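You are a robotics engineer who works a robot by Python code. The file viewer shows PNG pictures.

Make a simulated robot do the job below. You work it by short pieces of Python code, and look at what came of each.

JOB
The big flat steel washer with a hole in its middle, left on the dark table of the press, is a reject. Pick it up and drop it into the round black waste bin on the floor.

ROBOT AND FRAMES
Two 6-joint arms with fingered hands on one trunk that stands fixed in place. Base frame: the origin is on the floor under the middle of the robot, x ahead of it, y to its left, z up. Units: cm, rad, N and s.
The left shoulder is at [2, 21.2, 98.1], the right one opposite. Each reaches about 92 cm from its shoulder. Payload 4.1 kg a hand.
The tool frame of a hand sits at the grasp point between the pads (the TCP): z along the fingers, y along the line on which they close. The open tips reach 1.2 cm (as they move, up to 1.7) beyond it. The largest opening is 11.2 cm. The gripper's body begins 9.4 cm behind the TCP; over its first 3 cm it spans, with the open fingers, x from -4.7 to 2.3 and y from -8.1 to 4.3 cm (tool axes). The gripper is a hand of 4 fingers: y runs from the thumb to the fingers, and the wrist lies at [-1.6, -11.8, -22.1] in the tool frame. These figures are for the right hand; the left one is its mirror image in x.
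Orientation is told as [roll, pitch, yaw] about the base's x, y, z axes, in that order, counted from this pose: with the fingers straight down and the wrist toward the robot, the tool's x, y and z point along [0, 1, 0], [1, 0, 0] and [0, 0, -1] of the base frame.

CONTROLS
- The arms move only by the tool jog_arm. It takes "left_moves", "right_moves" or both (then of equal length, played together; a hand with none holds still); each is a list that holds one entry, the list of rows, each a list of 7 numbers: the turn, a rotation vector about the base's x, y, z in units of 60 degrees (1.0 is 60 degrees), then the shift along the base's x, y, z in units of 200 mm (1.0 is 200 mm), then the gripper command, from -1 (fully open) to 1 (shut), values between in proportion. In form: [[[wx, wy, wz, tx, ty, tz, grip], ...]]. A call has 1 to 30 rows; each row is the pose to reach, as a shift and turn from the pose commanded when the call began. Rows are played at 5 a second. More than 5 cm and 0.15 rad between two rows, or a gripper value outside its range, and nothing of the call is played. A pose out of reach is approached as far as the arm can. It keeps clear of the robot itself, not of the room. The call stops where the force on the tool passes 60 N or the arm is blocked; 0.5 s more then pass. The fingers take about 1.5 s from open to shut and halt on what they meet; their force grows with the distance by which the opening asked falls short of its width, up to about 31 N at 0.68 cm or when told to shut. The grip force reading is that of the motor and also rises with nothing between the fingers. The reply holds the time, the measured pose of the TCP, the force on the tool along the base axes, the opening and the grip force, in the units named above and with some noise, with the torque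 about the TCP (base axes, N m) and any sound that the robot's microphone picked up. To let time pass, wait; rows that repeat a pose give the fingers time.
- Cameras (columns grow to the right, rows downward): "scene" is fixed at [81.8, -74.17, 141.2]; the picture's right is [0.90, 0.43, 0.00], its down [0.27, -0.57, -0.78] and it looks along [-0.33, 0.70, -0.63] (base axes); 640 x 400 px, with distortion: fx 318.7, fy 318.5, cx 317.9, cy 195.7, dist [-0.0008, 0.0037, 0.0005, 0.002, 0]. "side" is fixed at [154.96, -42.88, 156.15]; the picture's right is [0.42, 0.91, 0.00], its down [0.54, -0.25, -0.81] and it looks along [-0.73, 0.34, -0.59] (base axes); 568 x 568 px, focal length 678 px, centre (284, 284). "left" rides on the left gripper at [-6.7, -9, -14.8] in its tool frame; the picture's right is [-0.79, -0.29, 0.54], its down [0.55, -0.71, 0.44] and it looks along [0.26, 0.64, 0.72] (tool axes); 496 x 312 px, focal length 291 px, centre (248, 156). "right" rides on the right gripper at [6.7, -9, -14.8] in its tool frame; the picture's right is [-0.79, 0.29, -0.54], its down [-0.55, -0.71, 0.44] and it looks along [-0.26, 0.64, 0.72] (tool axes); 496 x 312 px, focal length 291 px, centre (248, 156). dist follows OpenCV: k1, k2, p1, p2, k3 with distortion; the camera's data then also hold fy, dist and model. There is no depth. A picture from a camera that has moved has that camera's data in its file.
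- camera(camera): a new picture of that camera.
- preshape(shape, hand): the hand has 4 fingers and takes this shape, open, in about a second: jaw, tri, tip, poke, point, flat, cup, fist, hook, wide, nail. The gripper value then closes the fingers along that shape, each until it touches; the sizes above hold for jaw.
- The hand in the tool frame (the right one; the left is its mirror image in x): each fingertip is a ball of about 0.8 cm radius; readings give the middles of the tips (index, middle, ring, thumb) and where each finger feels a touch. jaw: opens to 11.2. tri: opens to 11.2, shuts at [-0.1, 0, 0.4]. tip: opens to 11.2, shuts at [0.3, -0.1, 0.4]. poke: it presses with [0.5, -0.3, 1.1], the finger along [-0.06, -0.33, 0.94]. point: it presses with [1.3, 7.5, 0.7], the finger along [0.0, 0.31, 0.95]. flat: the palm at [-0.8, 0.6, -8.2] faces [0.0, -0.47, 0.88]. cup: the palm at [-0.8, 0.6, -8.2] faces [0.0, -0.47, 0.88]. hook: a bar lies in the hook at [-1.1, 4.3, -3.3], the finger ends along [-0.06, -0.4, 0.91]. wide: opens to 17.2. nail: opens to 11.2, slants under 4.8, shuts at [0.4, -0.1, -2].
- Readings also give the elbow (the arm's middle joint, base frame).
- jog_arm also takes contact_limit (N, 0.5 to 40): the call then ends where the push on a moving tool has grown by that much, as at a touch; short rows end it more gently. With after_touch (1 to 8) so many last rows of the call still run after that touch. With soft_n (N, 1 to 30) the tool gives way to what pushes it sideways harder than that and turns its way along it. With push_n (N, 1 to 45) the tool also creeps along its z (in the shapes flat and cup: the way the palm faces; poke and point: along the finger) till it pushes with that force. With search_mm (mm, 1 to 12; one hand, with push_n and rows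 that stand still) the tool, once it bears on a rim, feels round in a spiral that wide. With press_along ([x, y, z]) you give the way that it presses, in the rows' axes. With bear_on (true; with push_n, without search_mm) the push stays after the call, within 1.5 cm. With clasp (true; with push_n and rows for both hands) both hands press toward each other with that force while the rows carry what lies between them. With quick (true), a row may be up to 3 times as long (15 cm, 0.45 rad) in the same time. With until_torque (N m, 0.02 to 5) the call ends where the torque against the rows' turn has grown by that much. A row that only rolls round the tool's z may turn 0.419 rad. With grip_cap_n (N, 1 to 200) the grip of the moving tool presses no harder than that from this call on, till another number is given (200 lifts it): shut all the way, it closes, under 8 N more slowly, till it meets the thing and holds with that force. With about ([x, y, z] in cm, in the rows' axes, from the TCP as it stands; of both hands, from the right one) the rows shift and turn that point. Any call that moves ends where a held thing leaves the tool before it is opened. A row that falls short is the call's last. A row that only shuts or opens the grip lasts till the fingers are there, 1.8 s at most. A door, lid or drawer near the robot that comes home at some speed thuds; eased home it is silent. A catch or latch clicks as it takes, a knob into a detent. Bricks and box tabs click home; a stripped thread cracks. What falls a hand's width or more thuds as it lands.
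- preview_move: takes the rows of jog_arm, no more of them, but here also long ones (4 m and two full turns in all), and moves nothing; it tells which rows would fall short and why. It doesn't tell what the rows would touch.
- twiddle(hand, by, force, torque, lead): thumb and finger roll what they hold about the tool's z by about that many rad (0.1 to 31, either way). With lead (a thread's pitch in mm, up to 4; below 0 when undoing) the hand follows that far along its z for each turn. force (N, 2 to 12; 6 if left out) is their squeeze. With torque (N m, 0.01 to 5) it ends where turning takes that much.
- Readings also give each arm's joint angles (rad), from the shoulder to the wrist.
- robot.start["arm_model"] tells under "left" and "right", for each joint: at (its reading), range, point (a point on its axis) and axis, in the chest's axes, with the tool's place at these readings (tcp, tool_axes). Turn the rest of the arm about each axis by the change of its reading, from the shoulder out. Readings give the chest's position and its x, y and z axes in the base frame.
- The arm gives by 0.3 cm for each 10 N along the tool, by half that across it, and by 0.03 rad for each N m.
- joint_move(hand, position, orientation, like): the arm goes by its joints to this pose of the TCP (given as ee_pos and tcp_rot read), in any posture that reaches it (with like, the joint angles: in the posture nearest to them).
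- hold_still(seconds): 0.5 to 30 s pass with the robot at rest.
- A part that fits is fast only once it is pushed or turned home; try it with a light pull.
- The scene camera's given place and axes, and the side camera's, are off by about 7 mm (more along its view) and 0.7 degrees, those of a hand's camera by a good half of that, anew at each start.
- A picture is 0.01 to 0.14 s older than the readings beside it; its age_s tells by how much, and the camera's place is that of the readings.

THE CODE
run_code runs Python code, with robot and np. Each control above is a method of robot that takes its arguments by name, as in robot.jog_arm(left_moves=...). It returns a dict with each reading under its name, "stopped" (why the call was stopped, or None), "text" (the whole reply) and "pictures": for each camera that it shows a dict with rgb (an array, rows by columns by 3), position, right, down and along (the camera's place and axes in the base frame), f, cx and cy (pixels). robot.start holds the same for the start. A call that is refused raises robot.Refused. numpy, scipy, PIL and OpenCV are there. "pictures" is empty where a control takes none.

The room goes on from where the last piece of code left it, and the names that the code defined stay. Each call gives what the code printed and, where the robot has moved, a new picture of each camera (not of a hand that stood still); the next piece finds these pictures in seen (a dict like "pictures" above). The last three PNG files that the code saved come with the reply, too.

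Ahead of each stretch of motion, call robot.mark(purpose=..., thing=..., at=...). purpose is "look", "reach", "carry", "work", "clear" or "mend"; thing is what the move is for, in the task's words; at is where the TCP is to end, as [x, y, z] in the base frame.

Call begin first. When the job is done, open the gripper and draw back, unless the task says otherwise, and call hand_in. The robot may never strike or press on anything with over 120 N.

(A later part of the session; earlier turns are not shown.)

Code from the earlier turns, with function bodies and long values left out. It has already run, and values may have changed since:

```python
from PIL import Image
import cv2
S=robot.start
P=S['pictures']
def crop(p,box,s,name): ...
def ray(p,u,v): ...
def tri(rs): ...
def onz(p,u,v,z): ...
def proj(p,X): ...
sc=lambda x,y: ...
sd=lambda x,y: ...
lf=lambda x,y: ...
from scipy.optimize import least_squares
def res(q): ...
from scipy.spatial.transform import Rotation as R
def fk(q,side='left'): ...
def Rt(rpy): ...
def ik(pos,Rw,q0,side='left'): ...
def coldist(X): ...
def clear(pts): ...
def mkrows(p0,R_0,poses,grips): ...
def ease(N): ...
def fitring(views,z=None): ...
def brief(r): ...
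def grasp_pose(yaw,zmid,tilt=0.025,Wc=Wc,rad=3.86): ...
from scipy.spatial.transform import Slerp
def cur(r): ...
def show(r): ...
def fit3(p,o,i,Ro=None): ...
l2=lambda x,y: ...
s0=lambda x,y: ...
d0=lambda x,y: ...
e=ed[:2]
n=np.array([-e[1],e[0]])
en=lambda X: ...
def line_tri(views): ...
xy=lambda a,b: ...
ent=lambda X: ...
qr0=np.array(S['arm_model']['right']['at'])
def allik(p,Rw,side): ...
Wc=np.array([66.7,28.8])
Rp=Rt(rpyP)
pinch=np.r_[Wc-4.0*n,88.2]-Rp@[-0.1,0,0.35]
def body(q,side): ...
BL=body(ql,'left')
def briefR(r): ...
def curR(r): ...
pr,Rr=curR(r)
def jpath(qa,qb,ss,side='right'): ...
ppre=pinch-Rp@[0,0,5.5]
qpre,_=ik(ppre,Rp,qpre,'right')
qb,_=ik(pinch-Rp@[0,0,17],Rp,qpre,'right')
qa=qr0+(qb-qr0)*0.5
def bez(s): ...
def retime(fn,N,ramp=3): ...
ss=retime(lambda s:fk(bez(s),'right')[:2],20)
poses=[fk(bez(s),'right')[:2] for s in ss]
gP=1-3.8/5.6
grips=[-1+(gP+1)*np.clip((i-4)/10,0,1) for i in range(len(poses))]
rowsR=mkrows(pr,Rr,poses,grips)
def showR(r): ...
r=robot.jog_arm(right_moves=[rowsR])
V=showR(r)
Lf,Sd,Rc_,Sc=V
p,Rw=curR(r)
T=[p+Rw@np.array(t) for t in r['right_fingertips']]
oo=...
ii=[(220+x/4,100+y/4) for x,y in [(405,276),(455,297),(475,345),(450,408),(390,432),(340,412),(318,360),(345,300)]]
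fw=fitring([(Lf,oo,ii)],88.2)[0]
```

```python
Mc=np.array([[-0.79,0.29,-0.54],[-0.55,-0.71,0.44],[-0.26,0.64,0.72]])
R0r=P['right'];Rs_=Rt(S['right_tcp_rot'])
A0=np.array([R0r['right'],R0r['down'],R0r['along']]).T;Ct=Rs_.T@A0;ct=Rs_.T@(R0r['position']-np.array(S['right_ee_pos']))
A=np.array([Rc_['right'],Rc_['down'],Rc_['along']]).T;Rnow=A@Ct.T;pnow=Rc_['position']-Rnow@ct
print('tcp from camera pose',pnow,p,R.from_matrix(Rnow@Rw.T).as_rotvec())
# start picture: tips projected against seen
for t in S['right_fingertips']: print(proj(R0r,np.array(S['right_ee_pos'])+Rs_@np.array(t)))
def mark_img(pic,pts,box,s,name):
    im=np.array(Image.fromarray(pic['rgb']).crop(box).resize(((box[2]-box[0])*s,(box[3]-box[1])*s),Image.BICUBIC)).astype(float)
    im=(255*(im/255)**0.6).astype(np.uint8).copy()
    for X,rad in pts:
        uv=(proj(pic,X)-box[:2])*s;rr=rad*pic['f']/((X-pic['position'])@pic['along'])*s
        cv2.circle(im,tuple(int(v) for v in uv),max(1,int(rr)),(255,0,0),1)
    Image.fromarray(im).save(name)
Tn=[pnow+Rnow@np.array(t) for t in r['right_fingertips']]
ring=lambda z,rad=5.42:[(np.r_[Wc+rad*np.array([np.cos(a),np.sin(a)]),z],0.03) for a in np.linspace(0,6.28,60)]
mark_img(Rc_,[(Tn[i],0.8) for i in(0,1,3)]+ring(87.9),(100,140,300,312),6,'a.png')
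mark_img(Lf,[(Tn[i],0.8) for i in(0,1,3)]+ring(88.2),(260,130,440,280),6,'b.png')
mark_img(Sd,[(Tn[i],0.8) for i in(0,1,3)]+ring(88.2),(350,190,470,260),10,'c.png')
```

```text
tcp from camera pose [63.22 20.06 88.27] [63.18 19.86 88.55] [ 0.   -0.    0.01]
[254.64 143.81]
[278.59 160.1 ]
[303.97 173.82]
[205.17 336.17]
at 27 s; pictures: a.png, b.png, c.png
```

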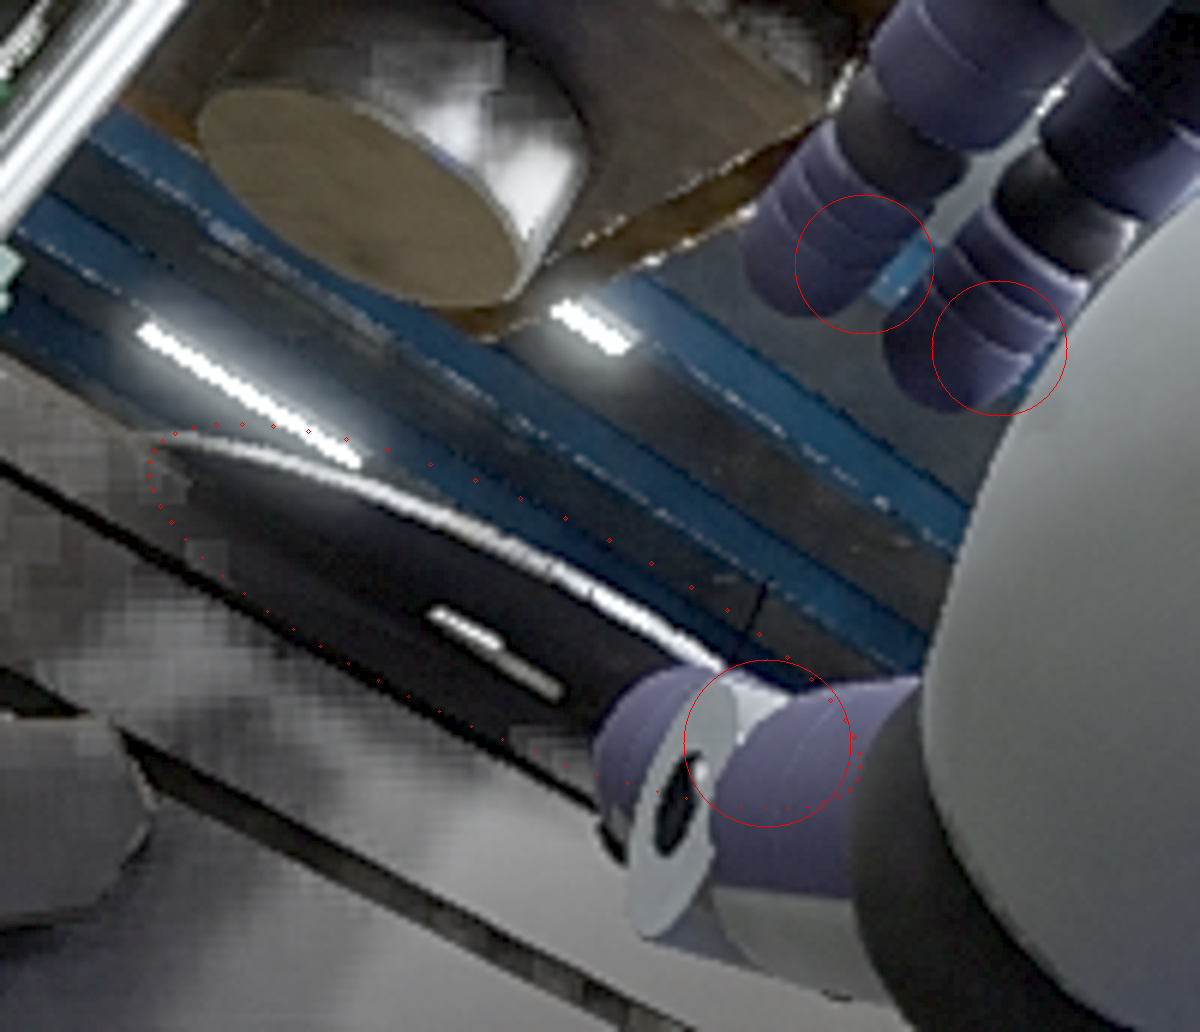

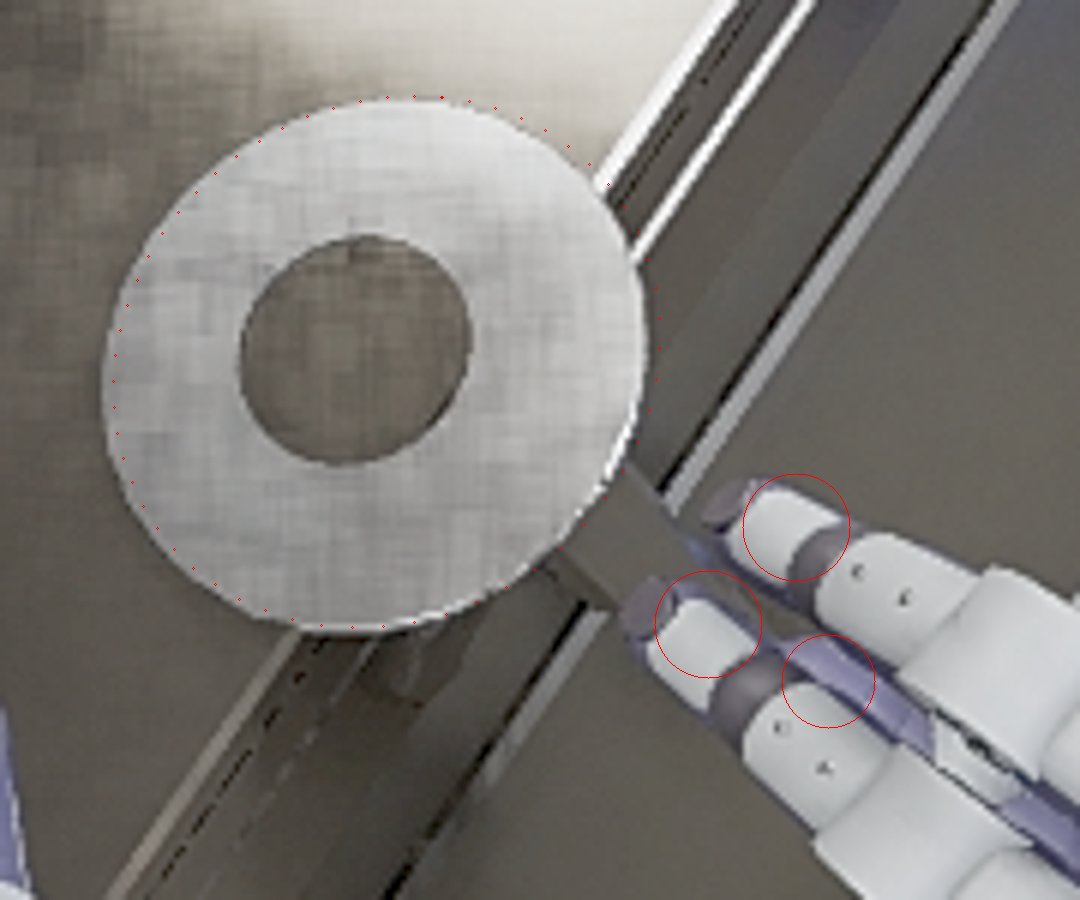

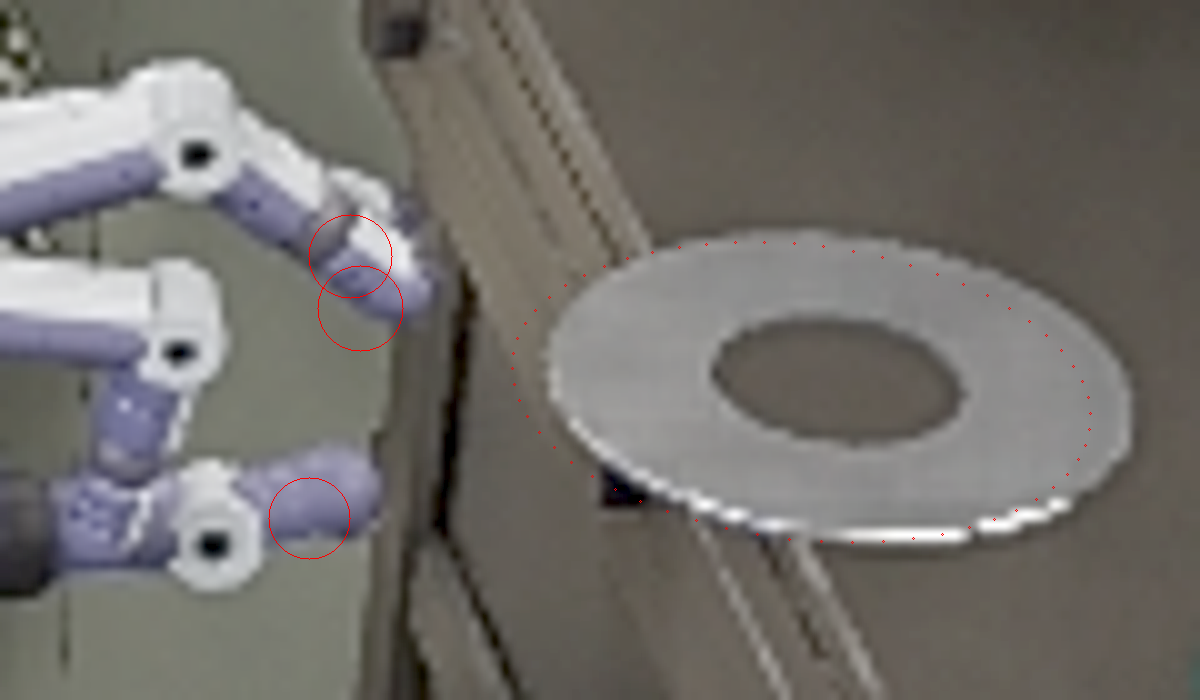

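```python
pr,Rr=curR(r);pr=(pr+pnow)/2
tm=pr+Rr@np.array([-0.05,0,0.42])
tg=np.r_[xy(-1.45,-2.25),88.2]
sh=tg-tm;print(sh)
robot.mark(purpose="reach",thing="big flat steel washer",at=[float(x) for x in pr+sh])
g2=1-2.8/5.6
rows=[[0,0,0,*map(float,sh*s/20),float(gP+(g2-gP)*s)] for s in ease(6)]
r=robot.jog_arm(right_moves=[rows]);briefR(r)
V=showR(r)
```

```text
[ 1.95  4.71 -0.18]
time_s: 28.4
right_ee_pos: [64.88, 24.46, 88.5]
right_tcp_rot: [0.041, -1.501, 1.097]
right_ft_force: [-0.5, -0.2, -1.5]
right_moment: [0.0, -0.01, -0.03]
right_width: 2.76
right_grasp_force: 0.1
right_shape: tri
right_fingertips: [[0.76, 2.18, 0.47], [-1.06, 2.19, 0.46], [-2.64, -2.18, -4.59], [-0.01, -2.28, 0.38]]
right_joint angles: [-0.36, 1.621, 0.0, 1.052, -0.805, -1.503, 0.195]
right_elbow: [36.43, -7.29, 97.45]
right joints allow a turn about the tool's z of: [2.443, -0.698]
stopped None
tip [64.46 25.34 90.64] [-2.42 -2.24]
tip [66.1  24.57 90.65] [-0.61 -2.46]
tip [65.29 19.06 86.64] [ 0.34 -7.94]
tip [64.98 24.66 86.2 ] [-1.71 -2.72]
at 28 s; pictures: scene, right, side, a.png, b.png, c.png
```

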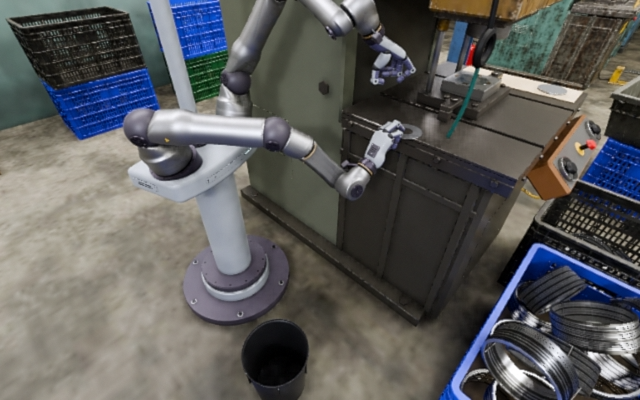

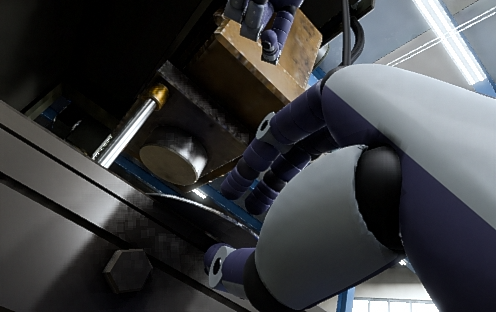

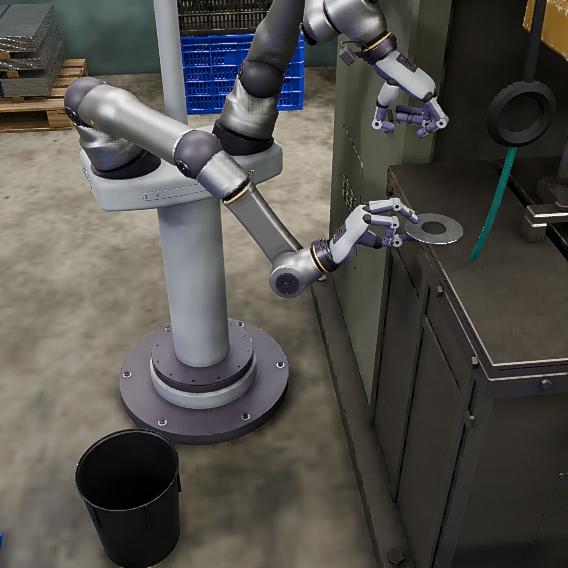

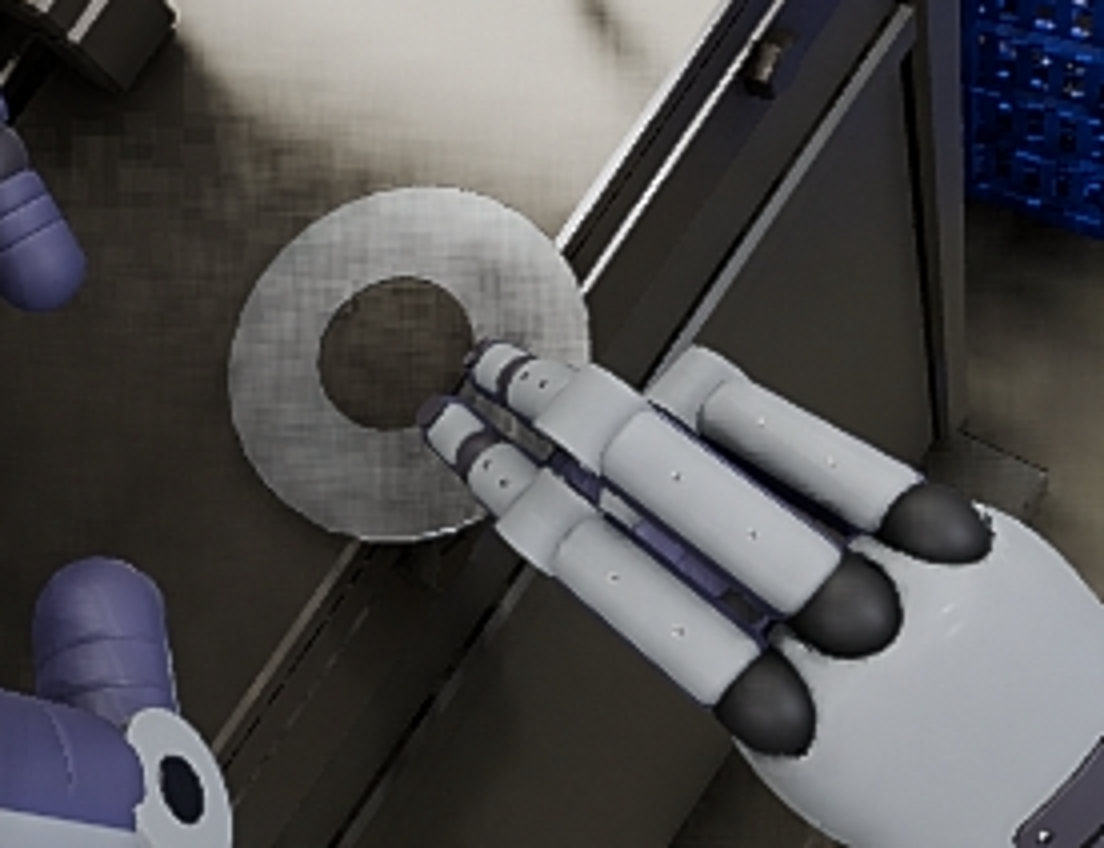

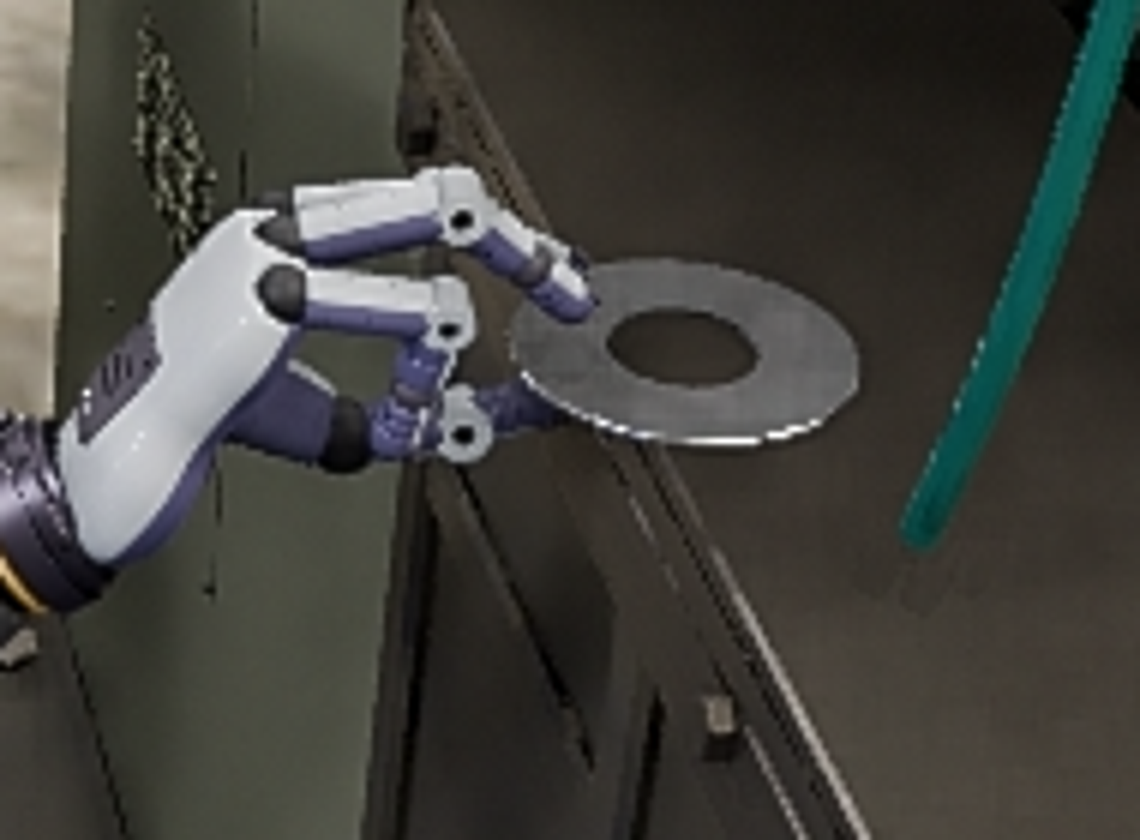

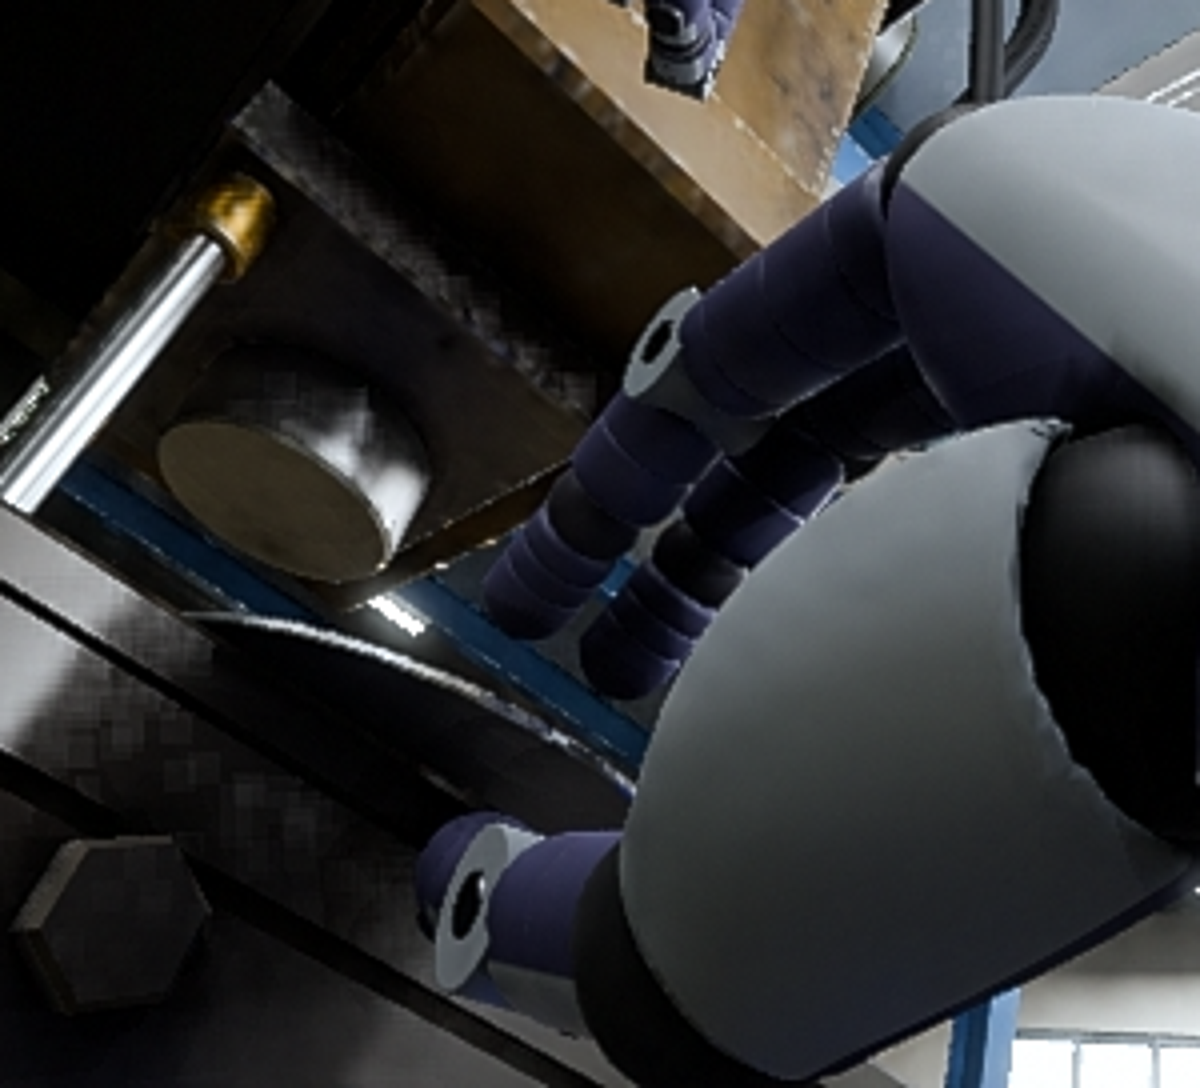

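```python
pr,Rr=curR(r)
sh=np.r_[0.45*n+0.1*e,-0.15]
robot.mark(purpose="reach",thing="big flat steel washer",at=[float(x) for x in pr+sh])
rows=[[0,0,0,*map(float,sh*0.6/20),g2],[0,0,0,*map(float,sh/20),g2+0.1]]+[[0,0,0,*map(float,sh/20),1]]*3
r=robot.jog_arm(right_moves=[rows],grip_cap_n=200);briefR(r)
V=showR(r)
```

```text
time_s: 31.2
right_ee_pos: [65.09, 24.83, 88.26]
right_tcp_rot: [0.018, -1.502, 1.121]
right_ft_force: [0.0, -0.5, -0.1]
right_mean force: [-0.52, -0.18, 0.24]
right_moment: [0.05, -0.05, 0.04]
right_width: 0.0
right_grasp_force: 31.5
right_shape: tri
right_fingertips: [[0.64, 0.54, 0.4], [-1.15, 0.49, 0.29], [-2.76, -2.48, -6.07], [-0.01, -0.74, 0.25]]
right_touch: [[0.54, 0.03, 0.52], [-1.12, 0.02, 0.35], -, [0.04, -0.24, 0.22]]
right_joint angles: [-0.363, 1.642, 0.0, 1.011, -0.803, -1.489, 0.208]
right_elbow: [36.47, -6.76, 96.48]
right joints allow a turn about the tool's z of: [2.269, -0.524]
stopped None
tip [64.69 25.49 88.77] [-2.24 -2.02]
tip [66.27 24.64 88.73] [-0.47 -2.33]
tip [64.99 18.02 86.2 ] [ 0.38 -9.02]
tip [65.18 25.01 87.5 ] [-1.62 -2.33]
at 31 s; pictures: scene, right, side, a.png, b.png, c.png
```

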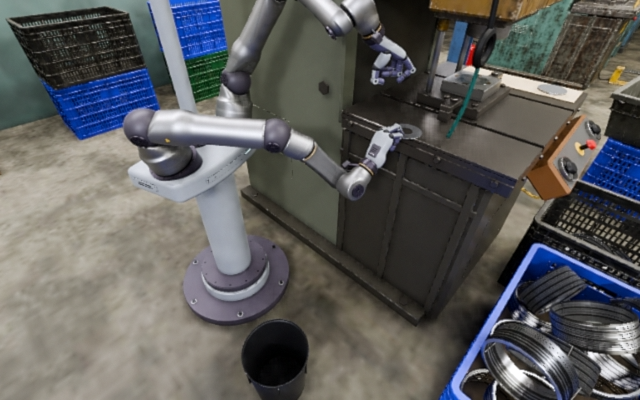

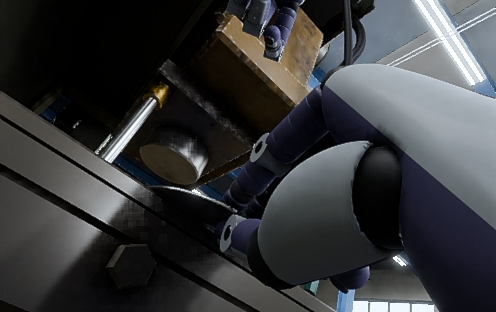

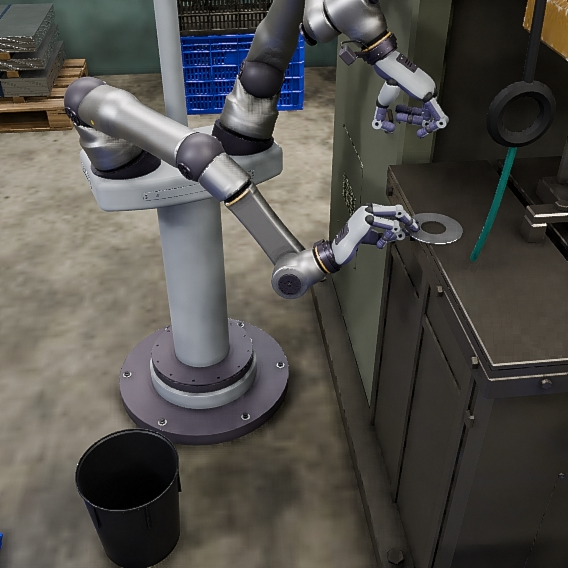

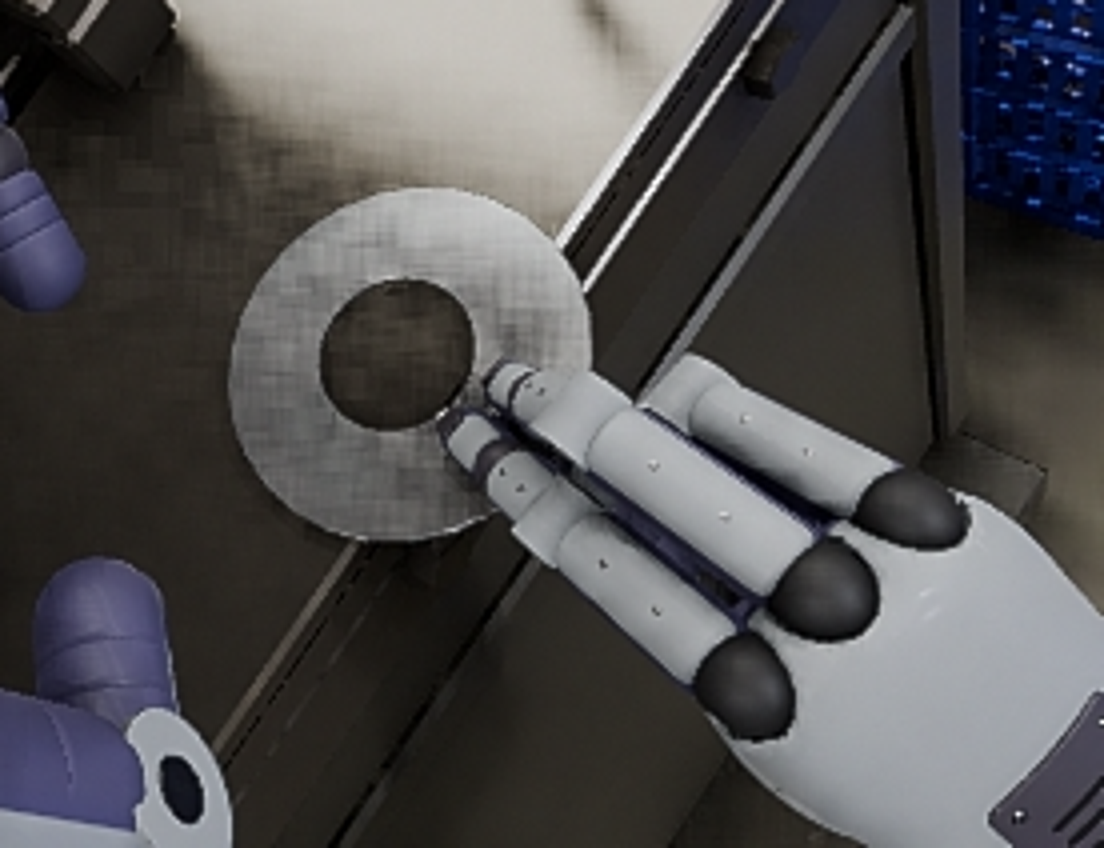

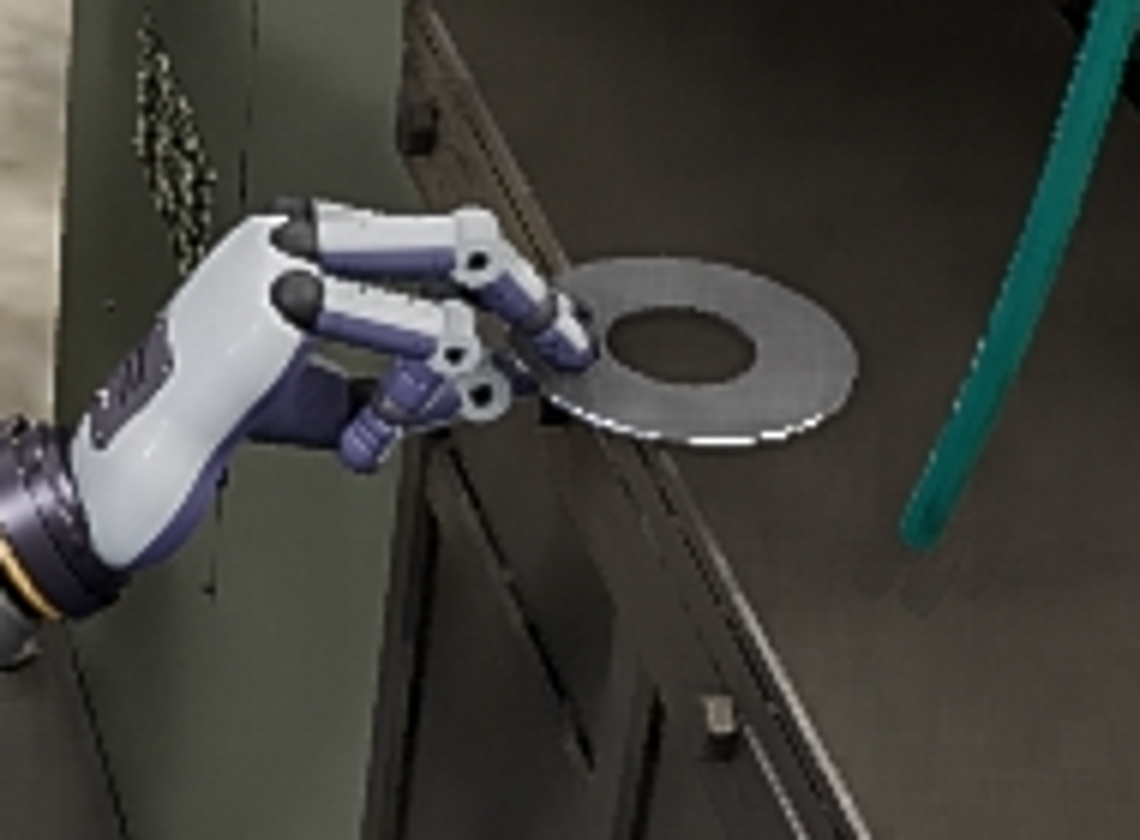

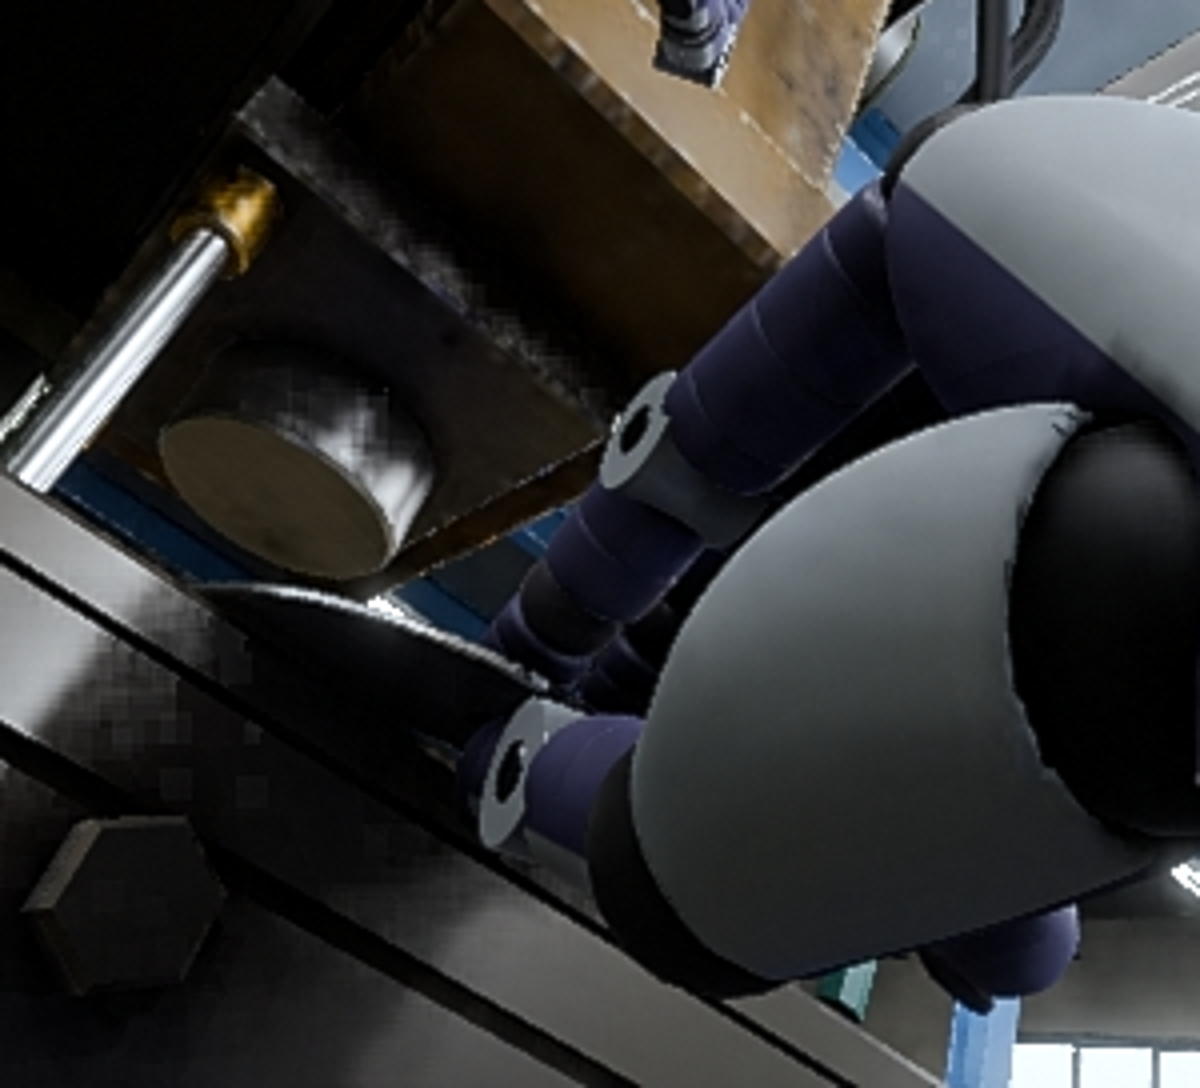

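```python
pr,Rr=curR(r)
robot.mark(purpose="carry",thing="big flat steel washer",at=[float(x) for x in pr+[0,0,3]])
rows=[[0,0,0,0,0,float(3*s/20),1] for s in ease(4)]
r=robot.jog_arm(right_moves=[rows]);briefR(r)
V=showR(r)
```

```text
time_s: 32.4
right_ee_pos: [65.12, 24.94, 91.14]
right_tcp_rot: [0.037, -1.498, 1.101]
right_ft_force: [-0.2, 0.2, -1.4]
right_moment: [-0.03, -0.02, 0.0]
right_width: 0.0
right_grasp_force: 30.9
right_shape: tri
right_fingertips: [[0.58, 0.57, 0.35], [-1.15, 0.49, 0.29], [-2.71, -2.53, -6.2], [0.04, -0.72, 0.15]]
right_touch: [[0.75, 0.06, 0.44], [-1.11, -0.01, 0.2], -, [-0.01, -0.22, 0.27]]
right_joint angles: [-0.382, 1.564, 0.0, 1.094, -0.785, -1.482, 0.199]
right_elbow: [36.61, -6.97, 99.71]
right joints allow a turn about the tool's z of: [2.269, -0.698]
stopped None
tip [64.76 25.54 91.68] [-2.19 -1.96]
tip [66.3  24.75 91.6 ] [-0.48 -2.22]
tip [64.9  18.03 89.06] [ 0.3  -9.04]
tip [65.12 25.05 90.41] [-1.69 -2.31]
at 32 s; pictures: scene, right, side, a.png, b.png, c.png
```

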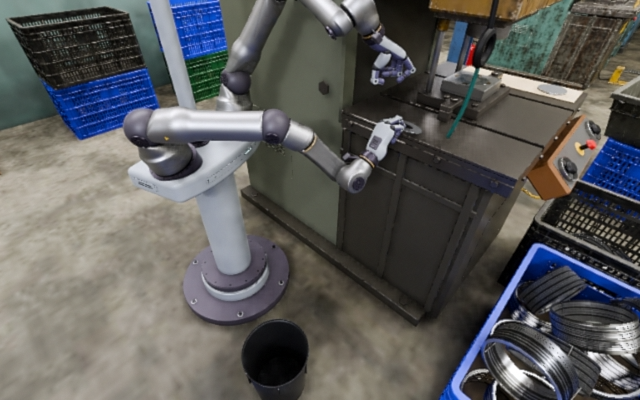

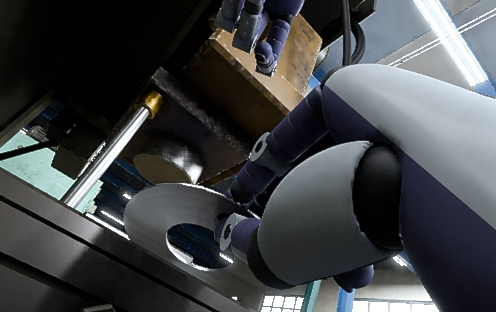

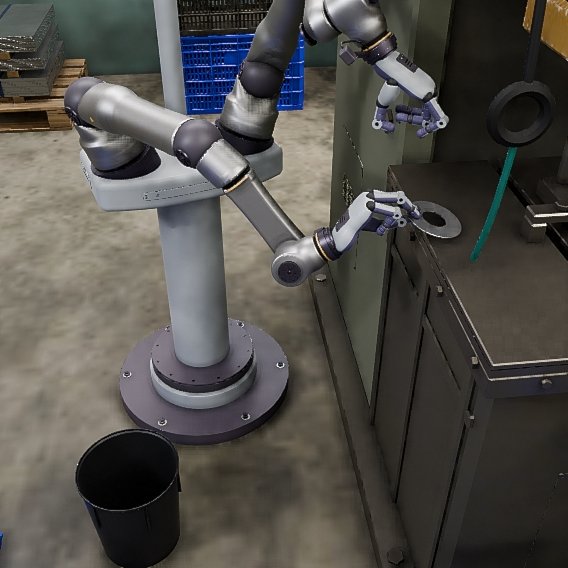

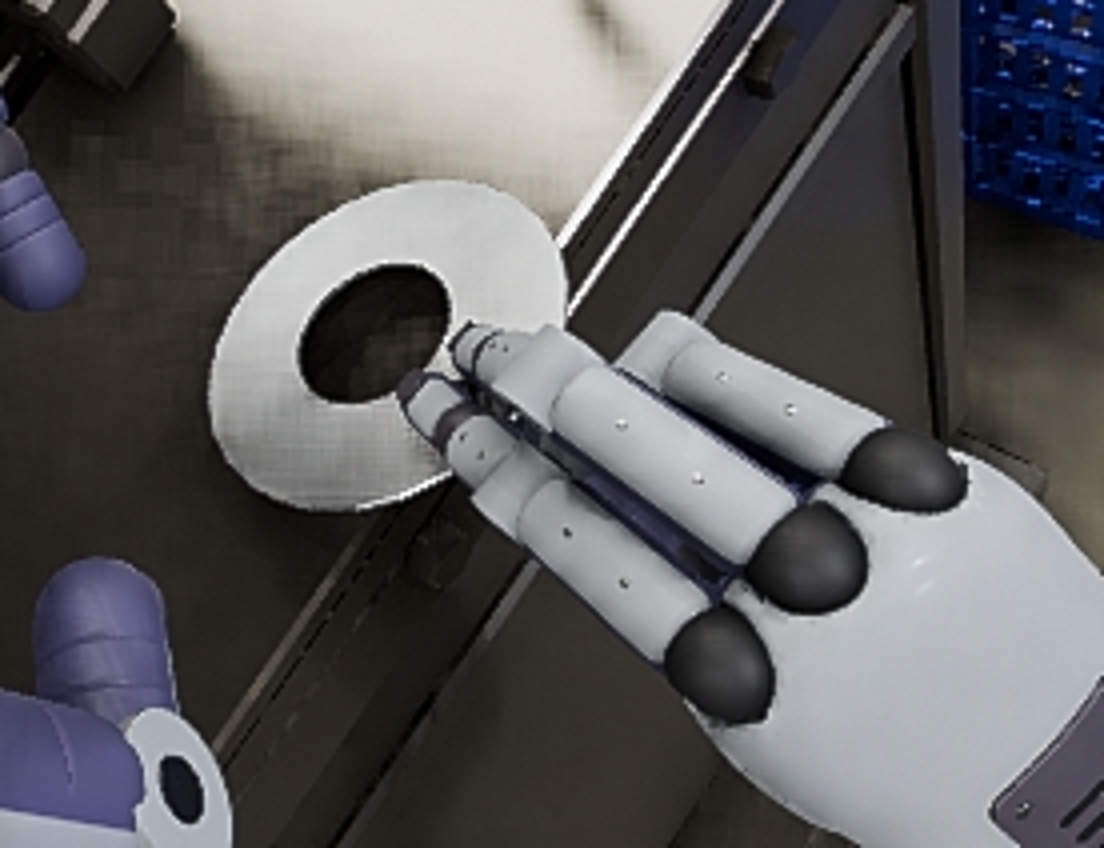

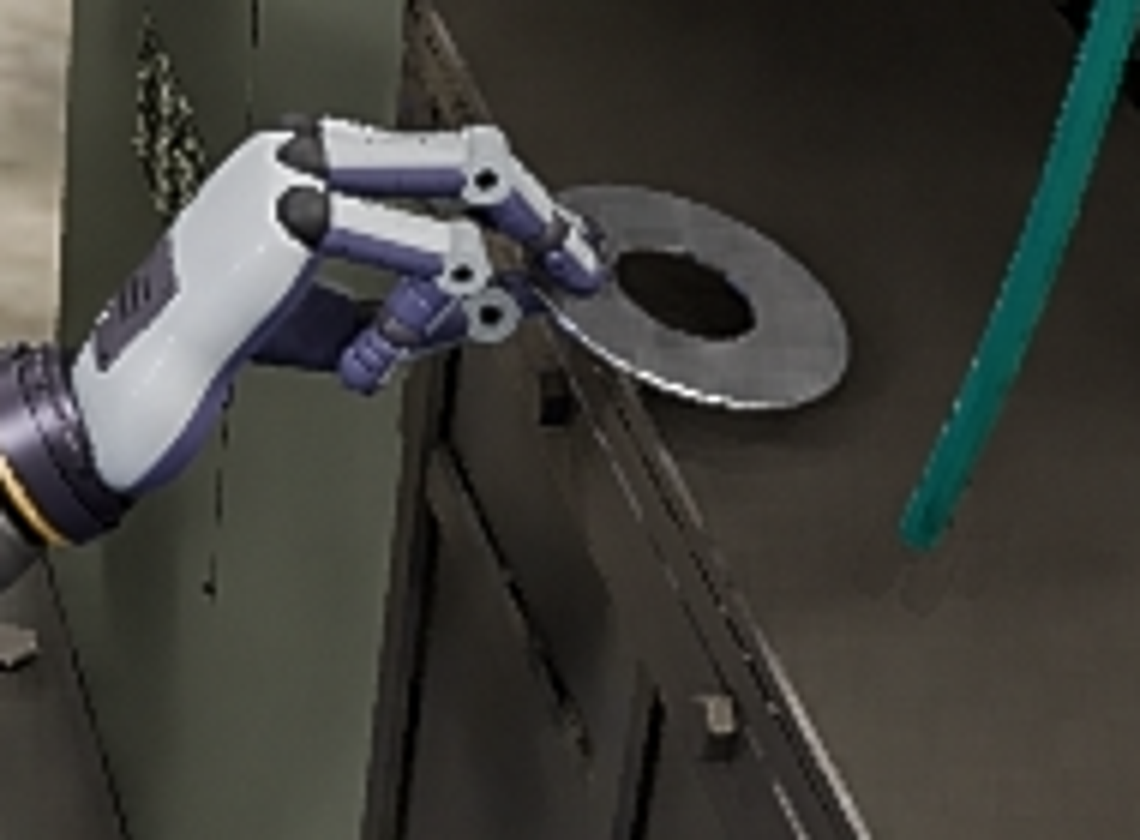

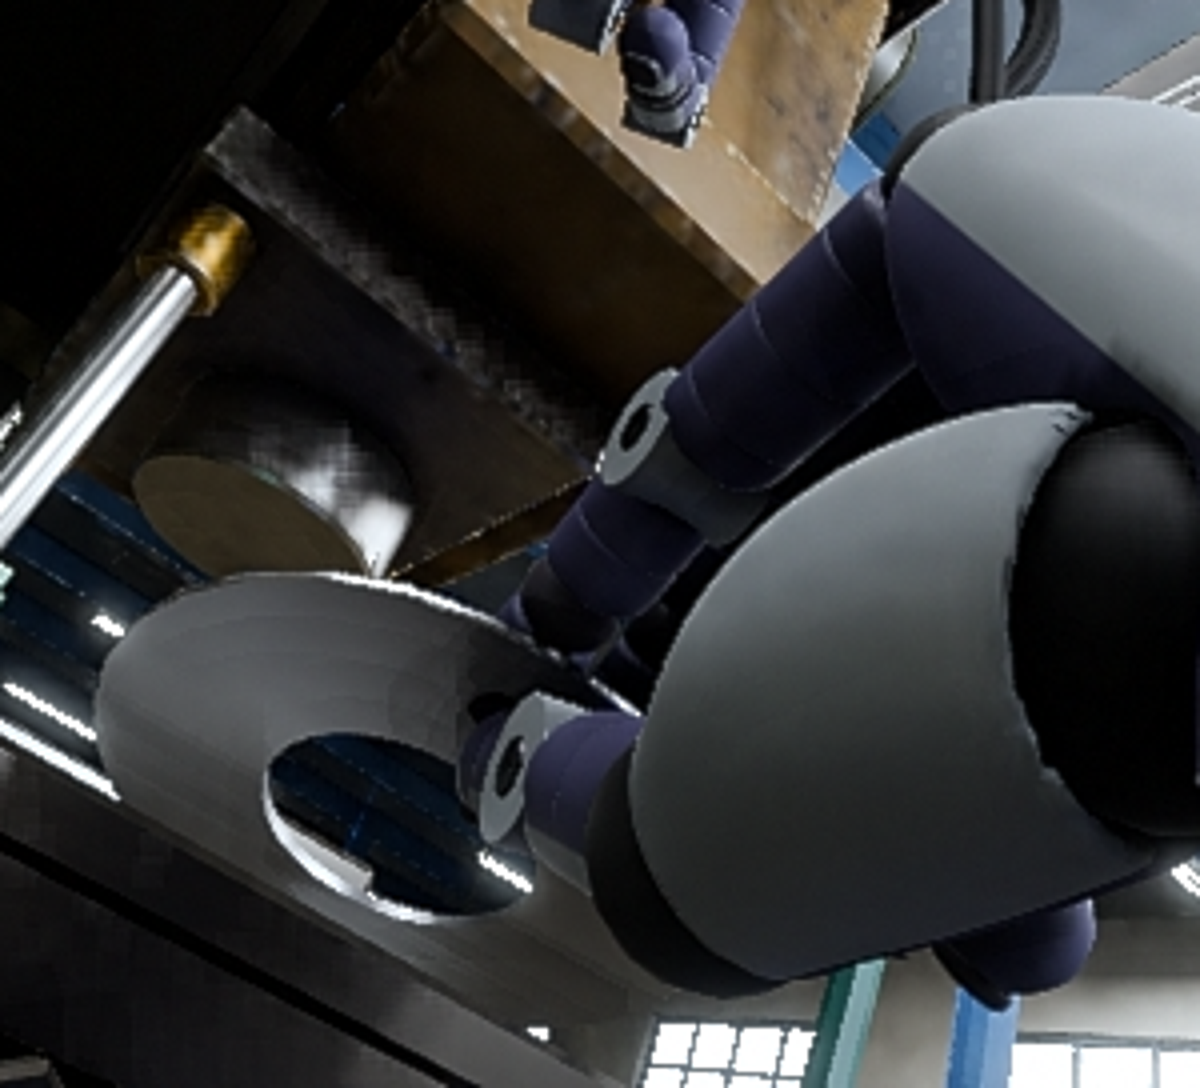

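```python
Lf,Sd,Rc_,Sc=V
oo=[(220+x/4,100+y/4) for x,y in [(450,180),(510,196),(552,240),(568,300),(445,474),(390,501),(335,512),(270,500),(222,455),(209,390),(230,315),(290,240),(370,195)]]
ii=[(220+x/4,100+y/4) for x,y in [(405,264),(440,277),(452,310),(435,355),(390,393),(345,404),(310,388),(300,355),(320,308),(360,275)]]
so=[(320+x/6,170+y/6) for x,y in [(560,193),(620,185),(700,200),(780,243),(835,305),(849,355),(825,395),(765,410),(700,401),(630,375),(565,330)]]
si=[(320+x/6,170+y/6) for x,y in [(615,266),(650,249),(700,260),(742,290),(756,320),(725,340),(670,328),(630,300)]]
def fitW(p,o,i,x0):
    def res(q):
        nn=np.array([q[3],q[4],1.]);nn/=np.linalg.norm(nn);rr=[]
        for pts,rad in((o,5.47),(i,2.36)):
            for a,b in pts:
                oo_,d=ray(p,a,b);X=oo_+d*((q[:3]-oo_)@nn)/(d@nn);rr.append(np.linalg.norm(X-q[:3])-rad)
        return rr
    f=least_squares(res,x0);q=f.x;t=np.arctan(np.hypot(q[3],q[4]))
    return q,np.degrees(t),'lowest',q[2]-5.45*np.sin(t),np.std(f.fun)
print(fitW(Lf,oo,ii,[66.6,28.8,90,0.1,0.25]));print(fitW(Sd,so,si,[66.9,29.3,90,0.1,0.25]))
```

```text
(array([66.54, 29.01, 89.95,  0.2 ,  0.2 ]), np.float64(15.620967321503217), 'lowest', np.float64(88.4844750984593), np.float64(0.049383063754985634))
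(array([66.27, 29.82, 89.87,  0.22,  0.17]), np.float64(15.792678918040359), 'lowest', np.float64(88.38579718121538), np.float64(0.09012465480122708))
at 32 s; pictures: none, as the robot has not moved
```

```python
from scipy.interpolate import CubicSpline
pr,Rr=curR(r);qc=np.array(r['right_joint angles'])
wc_t=Rr.T@(np.array([66.6,28.8,89.8])-pr);wn=np.array([0.2,0.2,1.]);wn/=np.linalg.norm(wn);wn_t=Rr.T@wn
print('washer in tool',wc_t,wn_t)
a1=np.cross(wn_t,[1,0,0]);a1/=np.linalg.norm(a1);a2=np.cross(wn_t,a1)
rim_t=np.array([wc_t+5.5*(np.cos(a)*a1+np.sin(a)*a2) for a in np.linspace(0,6.28,36)])
Bc=np.array([44.9,-32.8])
Re=Rt([0,np.radians(-12),np.radians(12)])
pe=np.r_[Bc-(Re@wc_t)[:2],31.0];print('end',pe)
ctrl=np.array([pr,pr+[0,0,14],[57,-2,100],[47,-33,82],[pe[0],pe[1],55],pe])
from math import comb
sl=Slerp([0,1],R.from_matrix([Rr,Re]))
def carry(s):
    p=sum(comb(5,i)*s**i*(1-s)**(5-i)*ctrl[i] for i in range(6))
    o=np.clip(s/0.72,0,1);o=0.5*o*(2-o)+0.5*o*o*(3-2*o)
    return p,sl(o).as_matrix()
q=qc;BL=body(np.array(r['left_joint angles']),'left')
for s in np.r_[np.linspace(0,0.3,11),np.linspace(0.35,1,14)]:
    p,M=carry(s);q,err=ik(p,M,q,'right');rim=p+rim_t@M.T
    cl=min(np.hypot(max(-0.5-ent(x)[1],0),max(x[2]-87.9,0)) for x in rim)
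    hb=np.array([p+M@v for v in([0,3.5,-4.5],[0,3,-9.5],[0,-3,-14],[0,0,0])]);B=np.r_[body(q,'right')[:24],hb]
    print(round(s,2),p,round(err,2),q,'tilt',np.degrees(np.arccos(abs((M@wn_t)[2]))).round(),'table',round(cl,1),'left',np.linalg.norm(B[:,None]-BL[None],axis=2).min().round(1),'elbow',fk(q,'right')[2][3])
```

```text
washer in tool [ 0.27 -1.04  4.21] [-0.09  0.98  0.18]
end [ 45.09 -33.04  31.  ]
0.0 [65.12 24.94 91.14] 0.0 [-0.38  1.57  0.    1.09 -0.79 -1.48  0.2 ] tilt 16.0 table 0.4 left 11.7 elbow [36.57 -7.01 99.61]
0.03 [65.05 24.7  93.07] 0.0 [-0.41  1.46  0.    1.24 -0.73 -1.44  0.16] tilt 19.0 table 1.8 left 9.8 elbow [ 36.35  -7.46 103.62]
0.06 [64.84 24.02 94.66] 0.0 [-0.43  1.36  0.    1.37 -0.67 -1.4   0.13] tilt 23.0 table 2.9 left 8.6 elbow [ 35.82  -8.13 107.28]
0.09 [64.51 22.93 95.93] 0.0 [-0.44  1.27  0.    1.49 -0.61 -1.36  0.11] tilt 26.0 table 3.6 left 8.0 elbow [ 35.06  -9.02 110.64]
0.12 [64.06 21.47 96.89] 0.0 [-0.46  1.18  0.    1.6  -0.54 -1.31  0.08] tilt 30.0 table 4.0 left 8.1 elbow [ 34.12 -10.08 113.7 ]
0.15 [63.51 19.68 97.54] 0.0 [-0.47  1.09  0.    1.7  -0.48 -1.25  0.06] tilt 34.0 table 4.1 left 8.3 elbow [ 33.04 -11.3  116.47]
0.18 [62.87 17.59 97.89] 0.0 [-0.47  1.01  0.    1.79 -0.42 -1.19  0.04] tilt 38.0 table 4.5 left 8.8 elbow [ 31.86 -12.64 118.94]
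0.21 [62.15 15.26 97.96] 0.0 [-0.47  0.94  0.    1.88 -0.36 -1.13  0.02] tilt 43.0 table 5.9 left 9.8 elbow [ 30.61 -14.08 121.11]
0.24 [61.35 12.72 97.75] 0.0 [-0.47  0.86  0.    1.95 -0.31 -1.07 -0.  ] tilt 47.0 table 8.1 left 11.3 elbow [ 29.36 -15.58 122.98]
0.27 [60.5  10.01 97.27] 0.0 [-0.46  0.8   0.    2.02 -0.25 -1.01 -0.03] tilt 51.0 table 10.8 left 13.2 elbow [ 28.12 -17.1  124.55]
0.3 [59.6   7.17 96.54] 0.0 [-0.45  0.74  0.    2.08 -0.2  -0.94 -0.06] tilt 55.0 table 13.8 left 15.5 elbow [ 26.97 -18.62 125.82]
0.35 [58.02  2.25 94.76] 0.0 [-0.41  0.65  0.    2.16 -0.11 -0.85 -0.12] tilt 61.0 table 19.1 left 19.8 elbow [ 25.34 -21.04 127.32]
0.4 [56.4  -2.77 92.33] 0.0 [-0.36  0.59  0.    2.23 -0.04 -0.77 -0.18] tilt 68.0 table 24.7 left 24.7 elbow [ 24.26 -23.25 128.08]
0.45 [54.76 -7.72 89.3 ] 0.0 [-0.29  0.56  0.    2.28  0.01 -0.72 -0.25] tilt 73.0 table 30.3 left 29.9 elbow [ 23.93 -25.22 128.12]
0.5 [ 53.16 -12.46  85.71] 0.0 [-0.2   0.56  0.    2.33  0.04 -0.7  -0.32] tilt 78.0 table 35.5 left 35.2 elbow [ 24.47 -27.01 127.42]
0.55 [ 51.65 -16.86  81.61] 0.0 [-0.1   0.6   0.    2.36  0.03 -0.73 -0.37] tilt 82.0 table 40.4 left 40.1 elbow [ 25.87 -28.79 125.87]
0.6 [ 50.24 -20.83  77.05] 0.0 [ 0.01  0.67  0.    2.38 -0.   -0.78 -0.41] tilt 85.0 table 44.7 left 42.4 elbow [ 27.92 -30.76 123.3 ]
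0.65 [ 48.97 -24.27  72.09] 0.0 [ 0.13  0.77  0.    2.38 -0.06 -0.85 -0.45] tilt 88.0 table 48.5 left 42.4 elbow [ 30.19 -33.09 119.61]
0.7 [ 47.87 -27.14  66.76] 0.0 [ 0.26  0.89  0.    2.35 -0.15 -0.93 -0.49] tilt 89.0 table 51.6 left 42.4 elbow [ 32.1  -35.8  114.81]
0.75 [ 46.96 -29.39  61.15] 0.0 [ 0.38  1.02  0.    2.28 -0.25 -0.99 -0.52] tilt 89.0 table 54.1 left 42.4 elbow [ 33.16 -38.65 109.17]
0.8 [ 46.23 -31.05  55.3 ] 0.0 [ 0.49  1.16  0.    2.18 -0.33 -1.02 -0.55] tilt 89.0 table 55.9 left 42.4 elbow [ 33.38 -40.87 103.23]
0.85 [ 45.69 -32.15  49.29] 0.0 [ 0.57  1.3   0.    2.04 -0.41 -1.01 -0.57] tilt 89.0 table 57.1 left 42.4 elbow [ 32.93 -42.19  97.22]
0.9 [ 45.34 -32.76  43.18] 0.0 [ 0.64  1.45  0.    1.86 -0.47 -0.99 -0.57] tilt 89.0 table 57.8 left 42.4 elbow [ 31.94 -42.52  91.27]
0.95 [ 45.15 -33.    37.06] 0.0 [ 0.7   1.6   0.    1.66 -0.54 -0.94 -0.55] tilt 89.0 table 58.0 left 42.4 elbow [ 30.46 -41.86  85.39]
1.0 [ 45.09 -33.04  31.  ] 0.0 [ 0.74  1.77  0.    1.4  -0.62 -0.86 -0.49] tilt 89.0 table 58.1 left 42.4 elbow [ 28.36 -40.14  79.54]
at 32 s; pictures: none, as the robot has not moved
```

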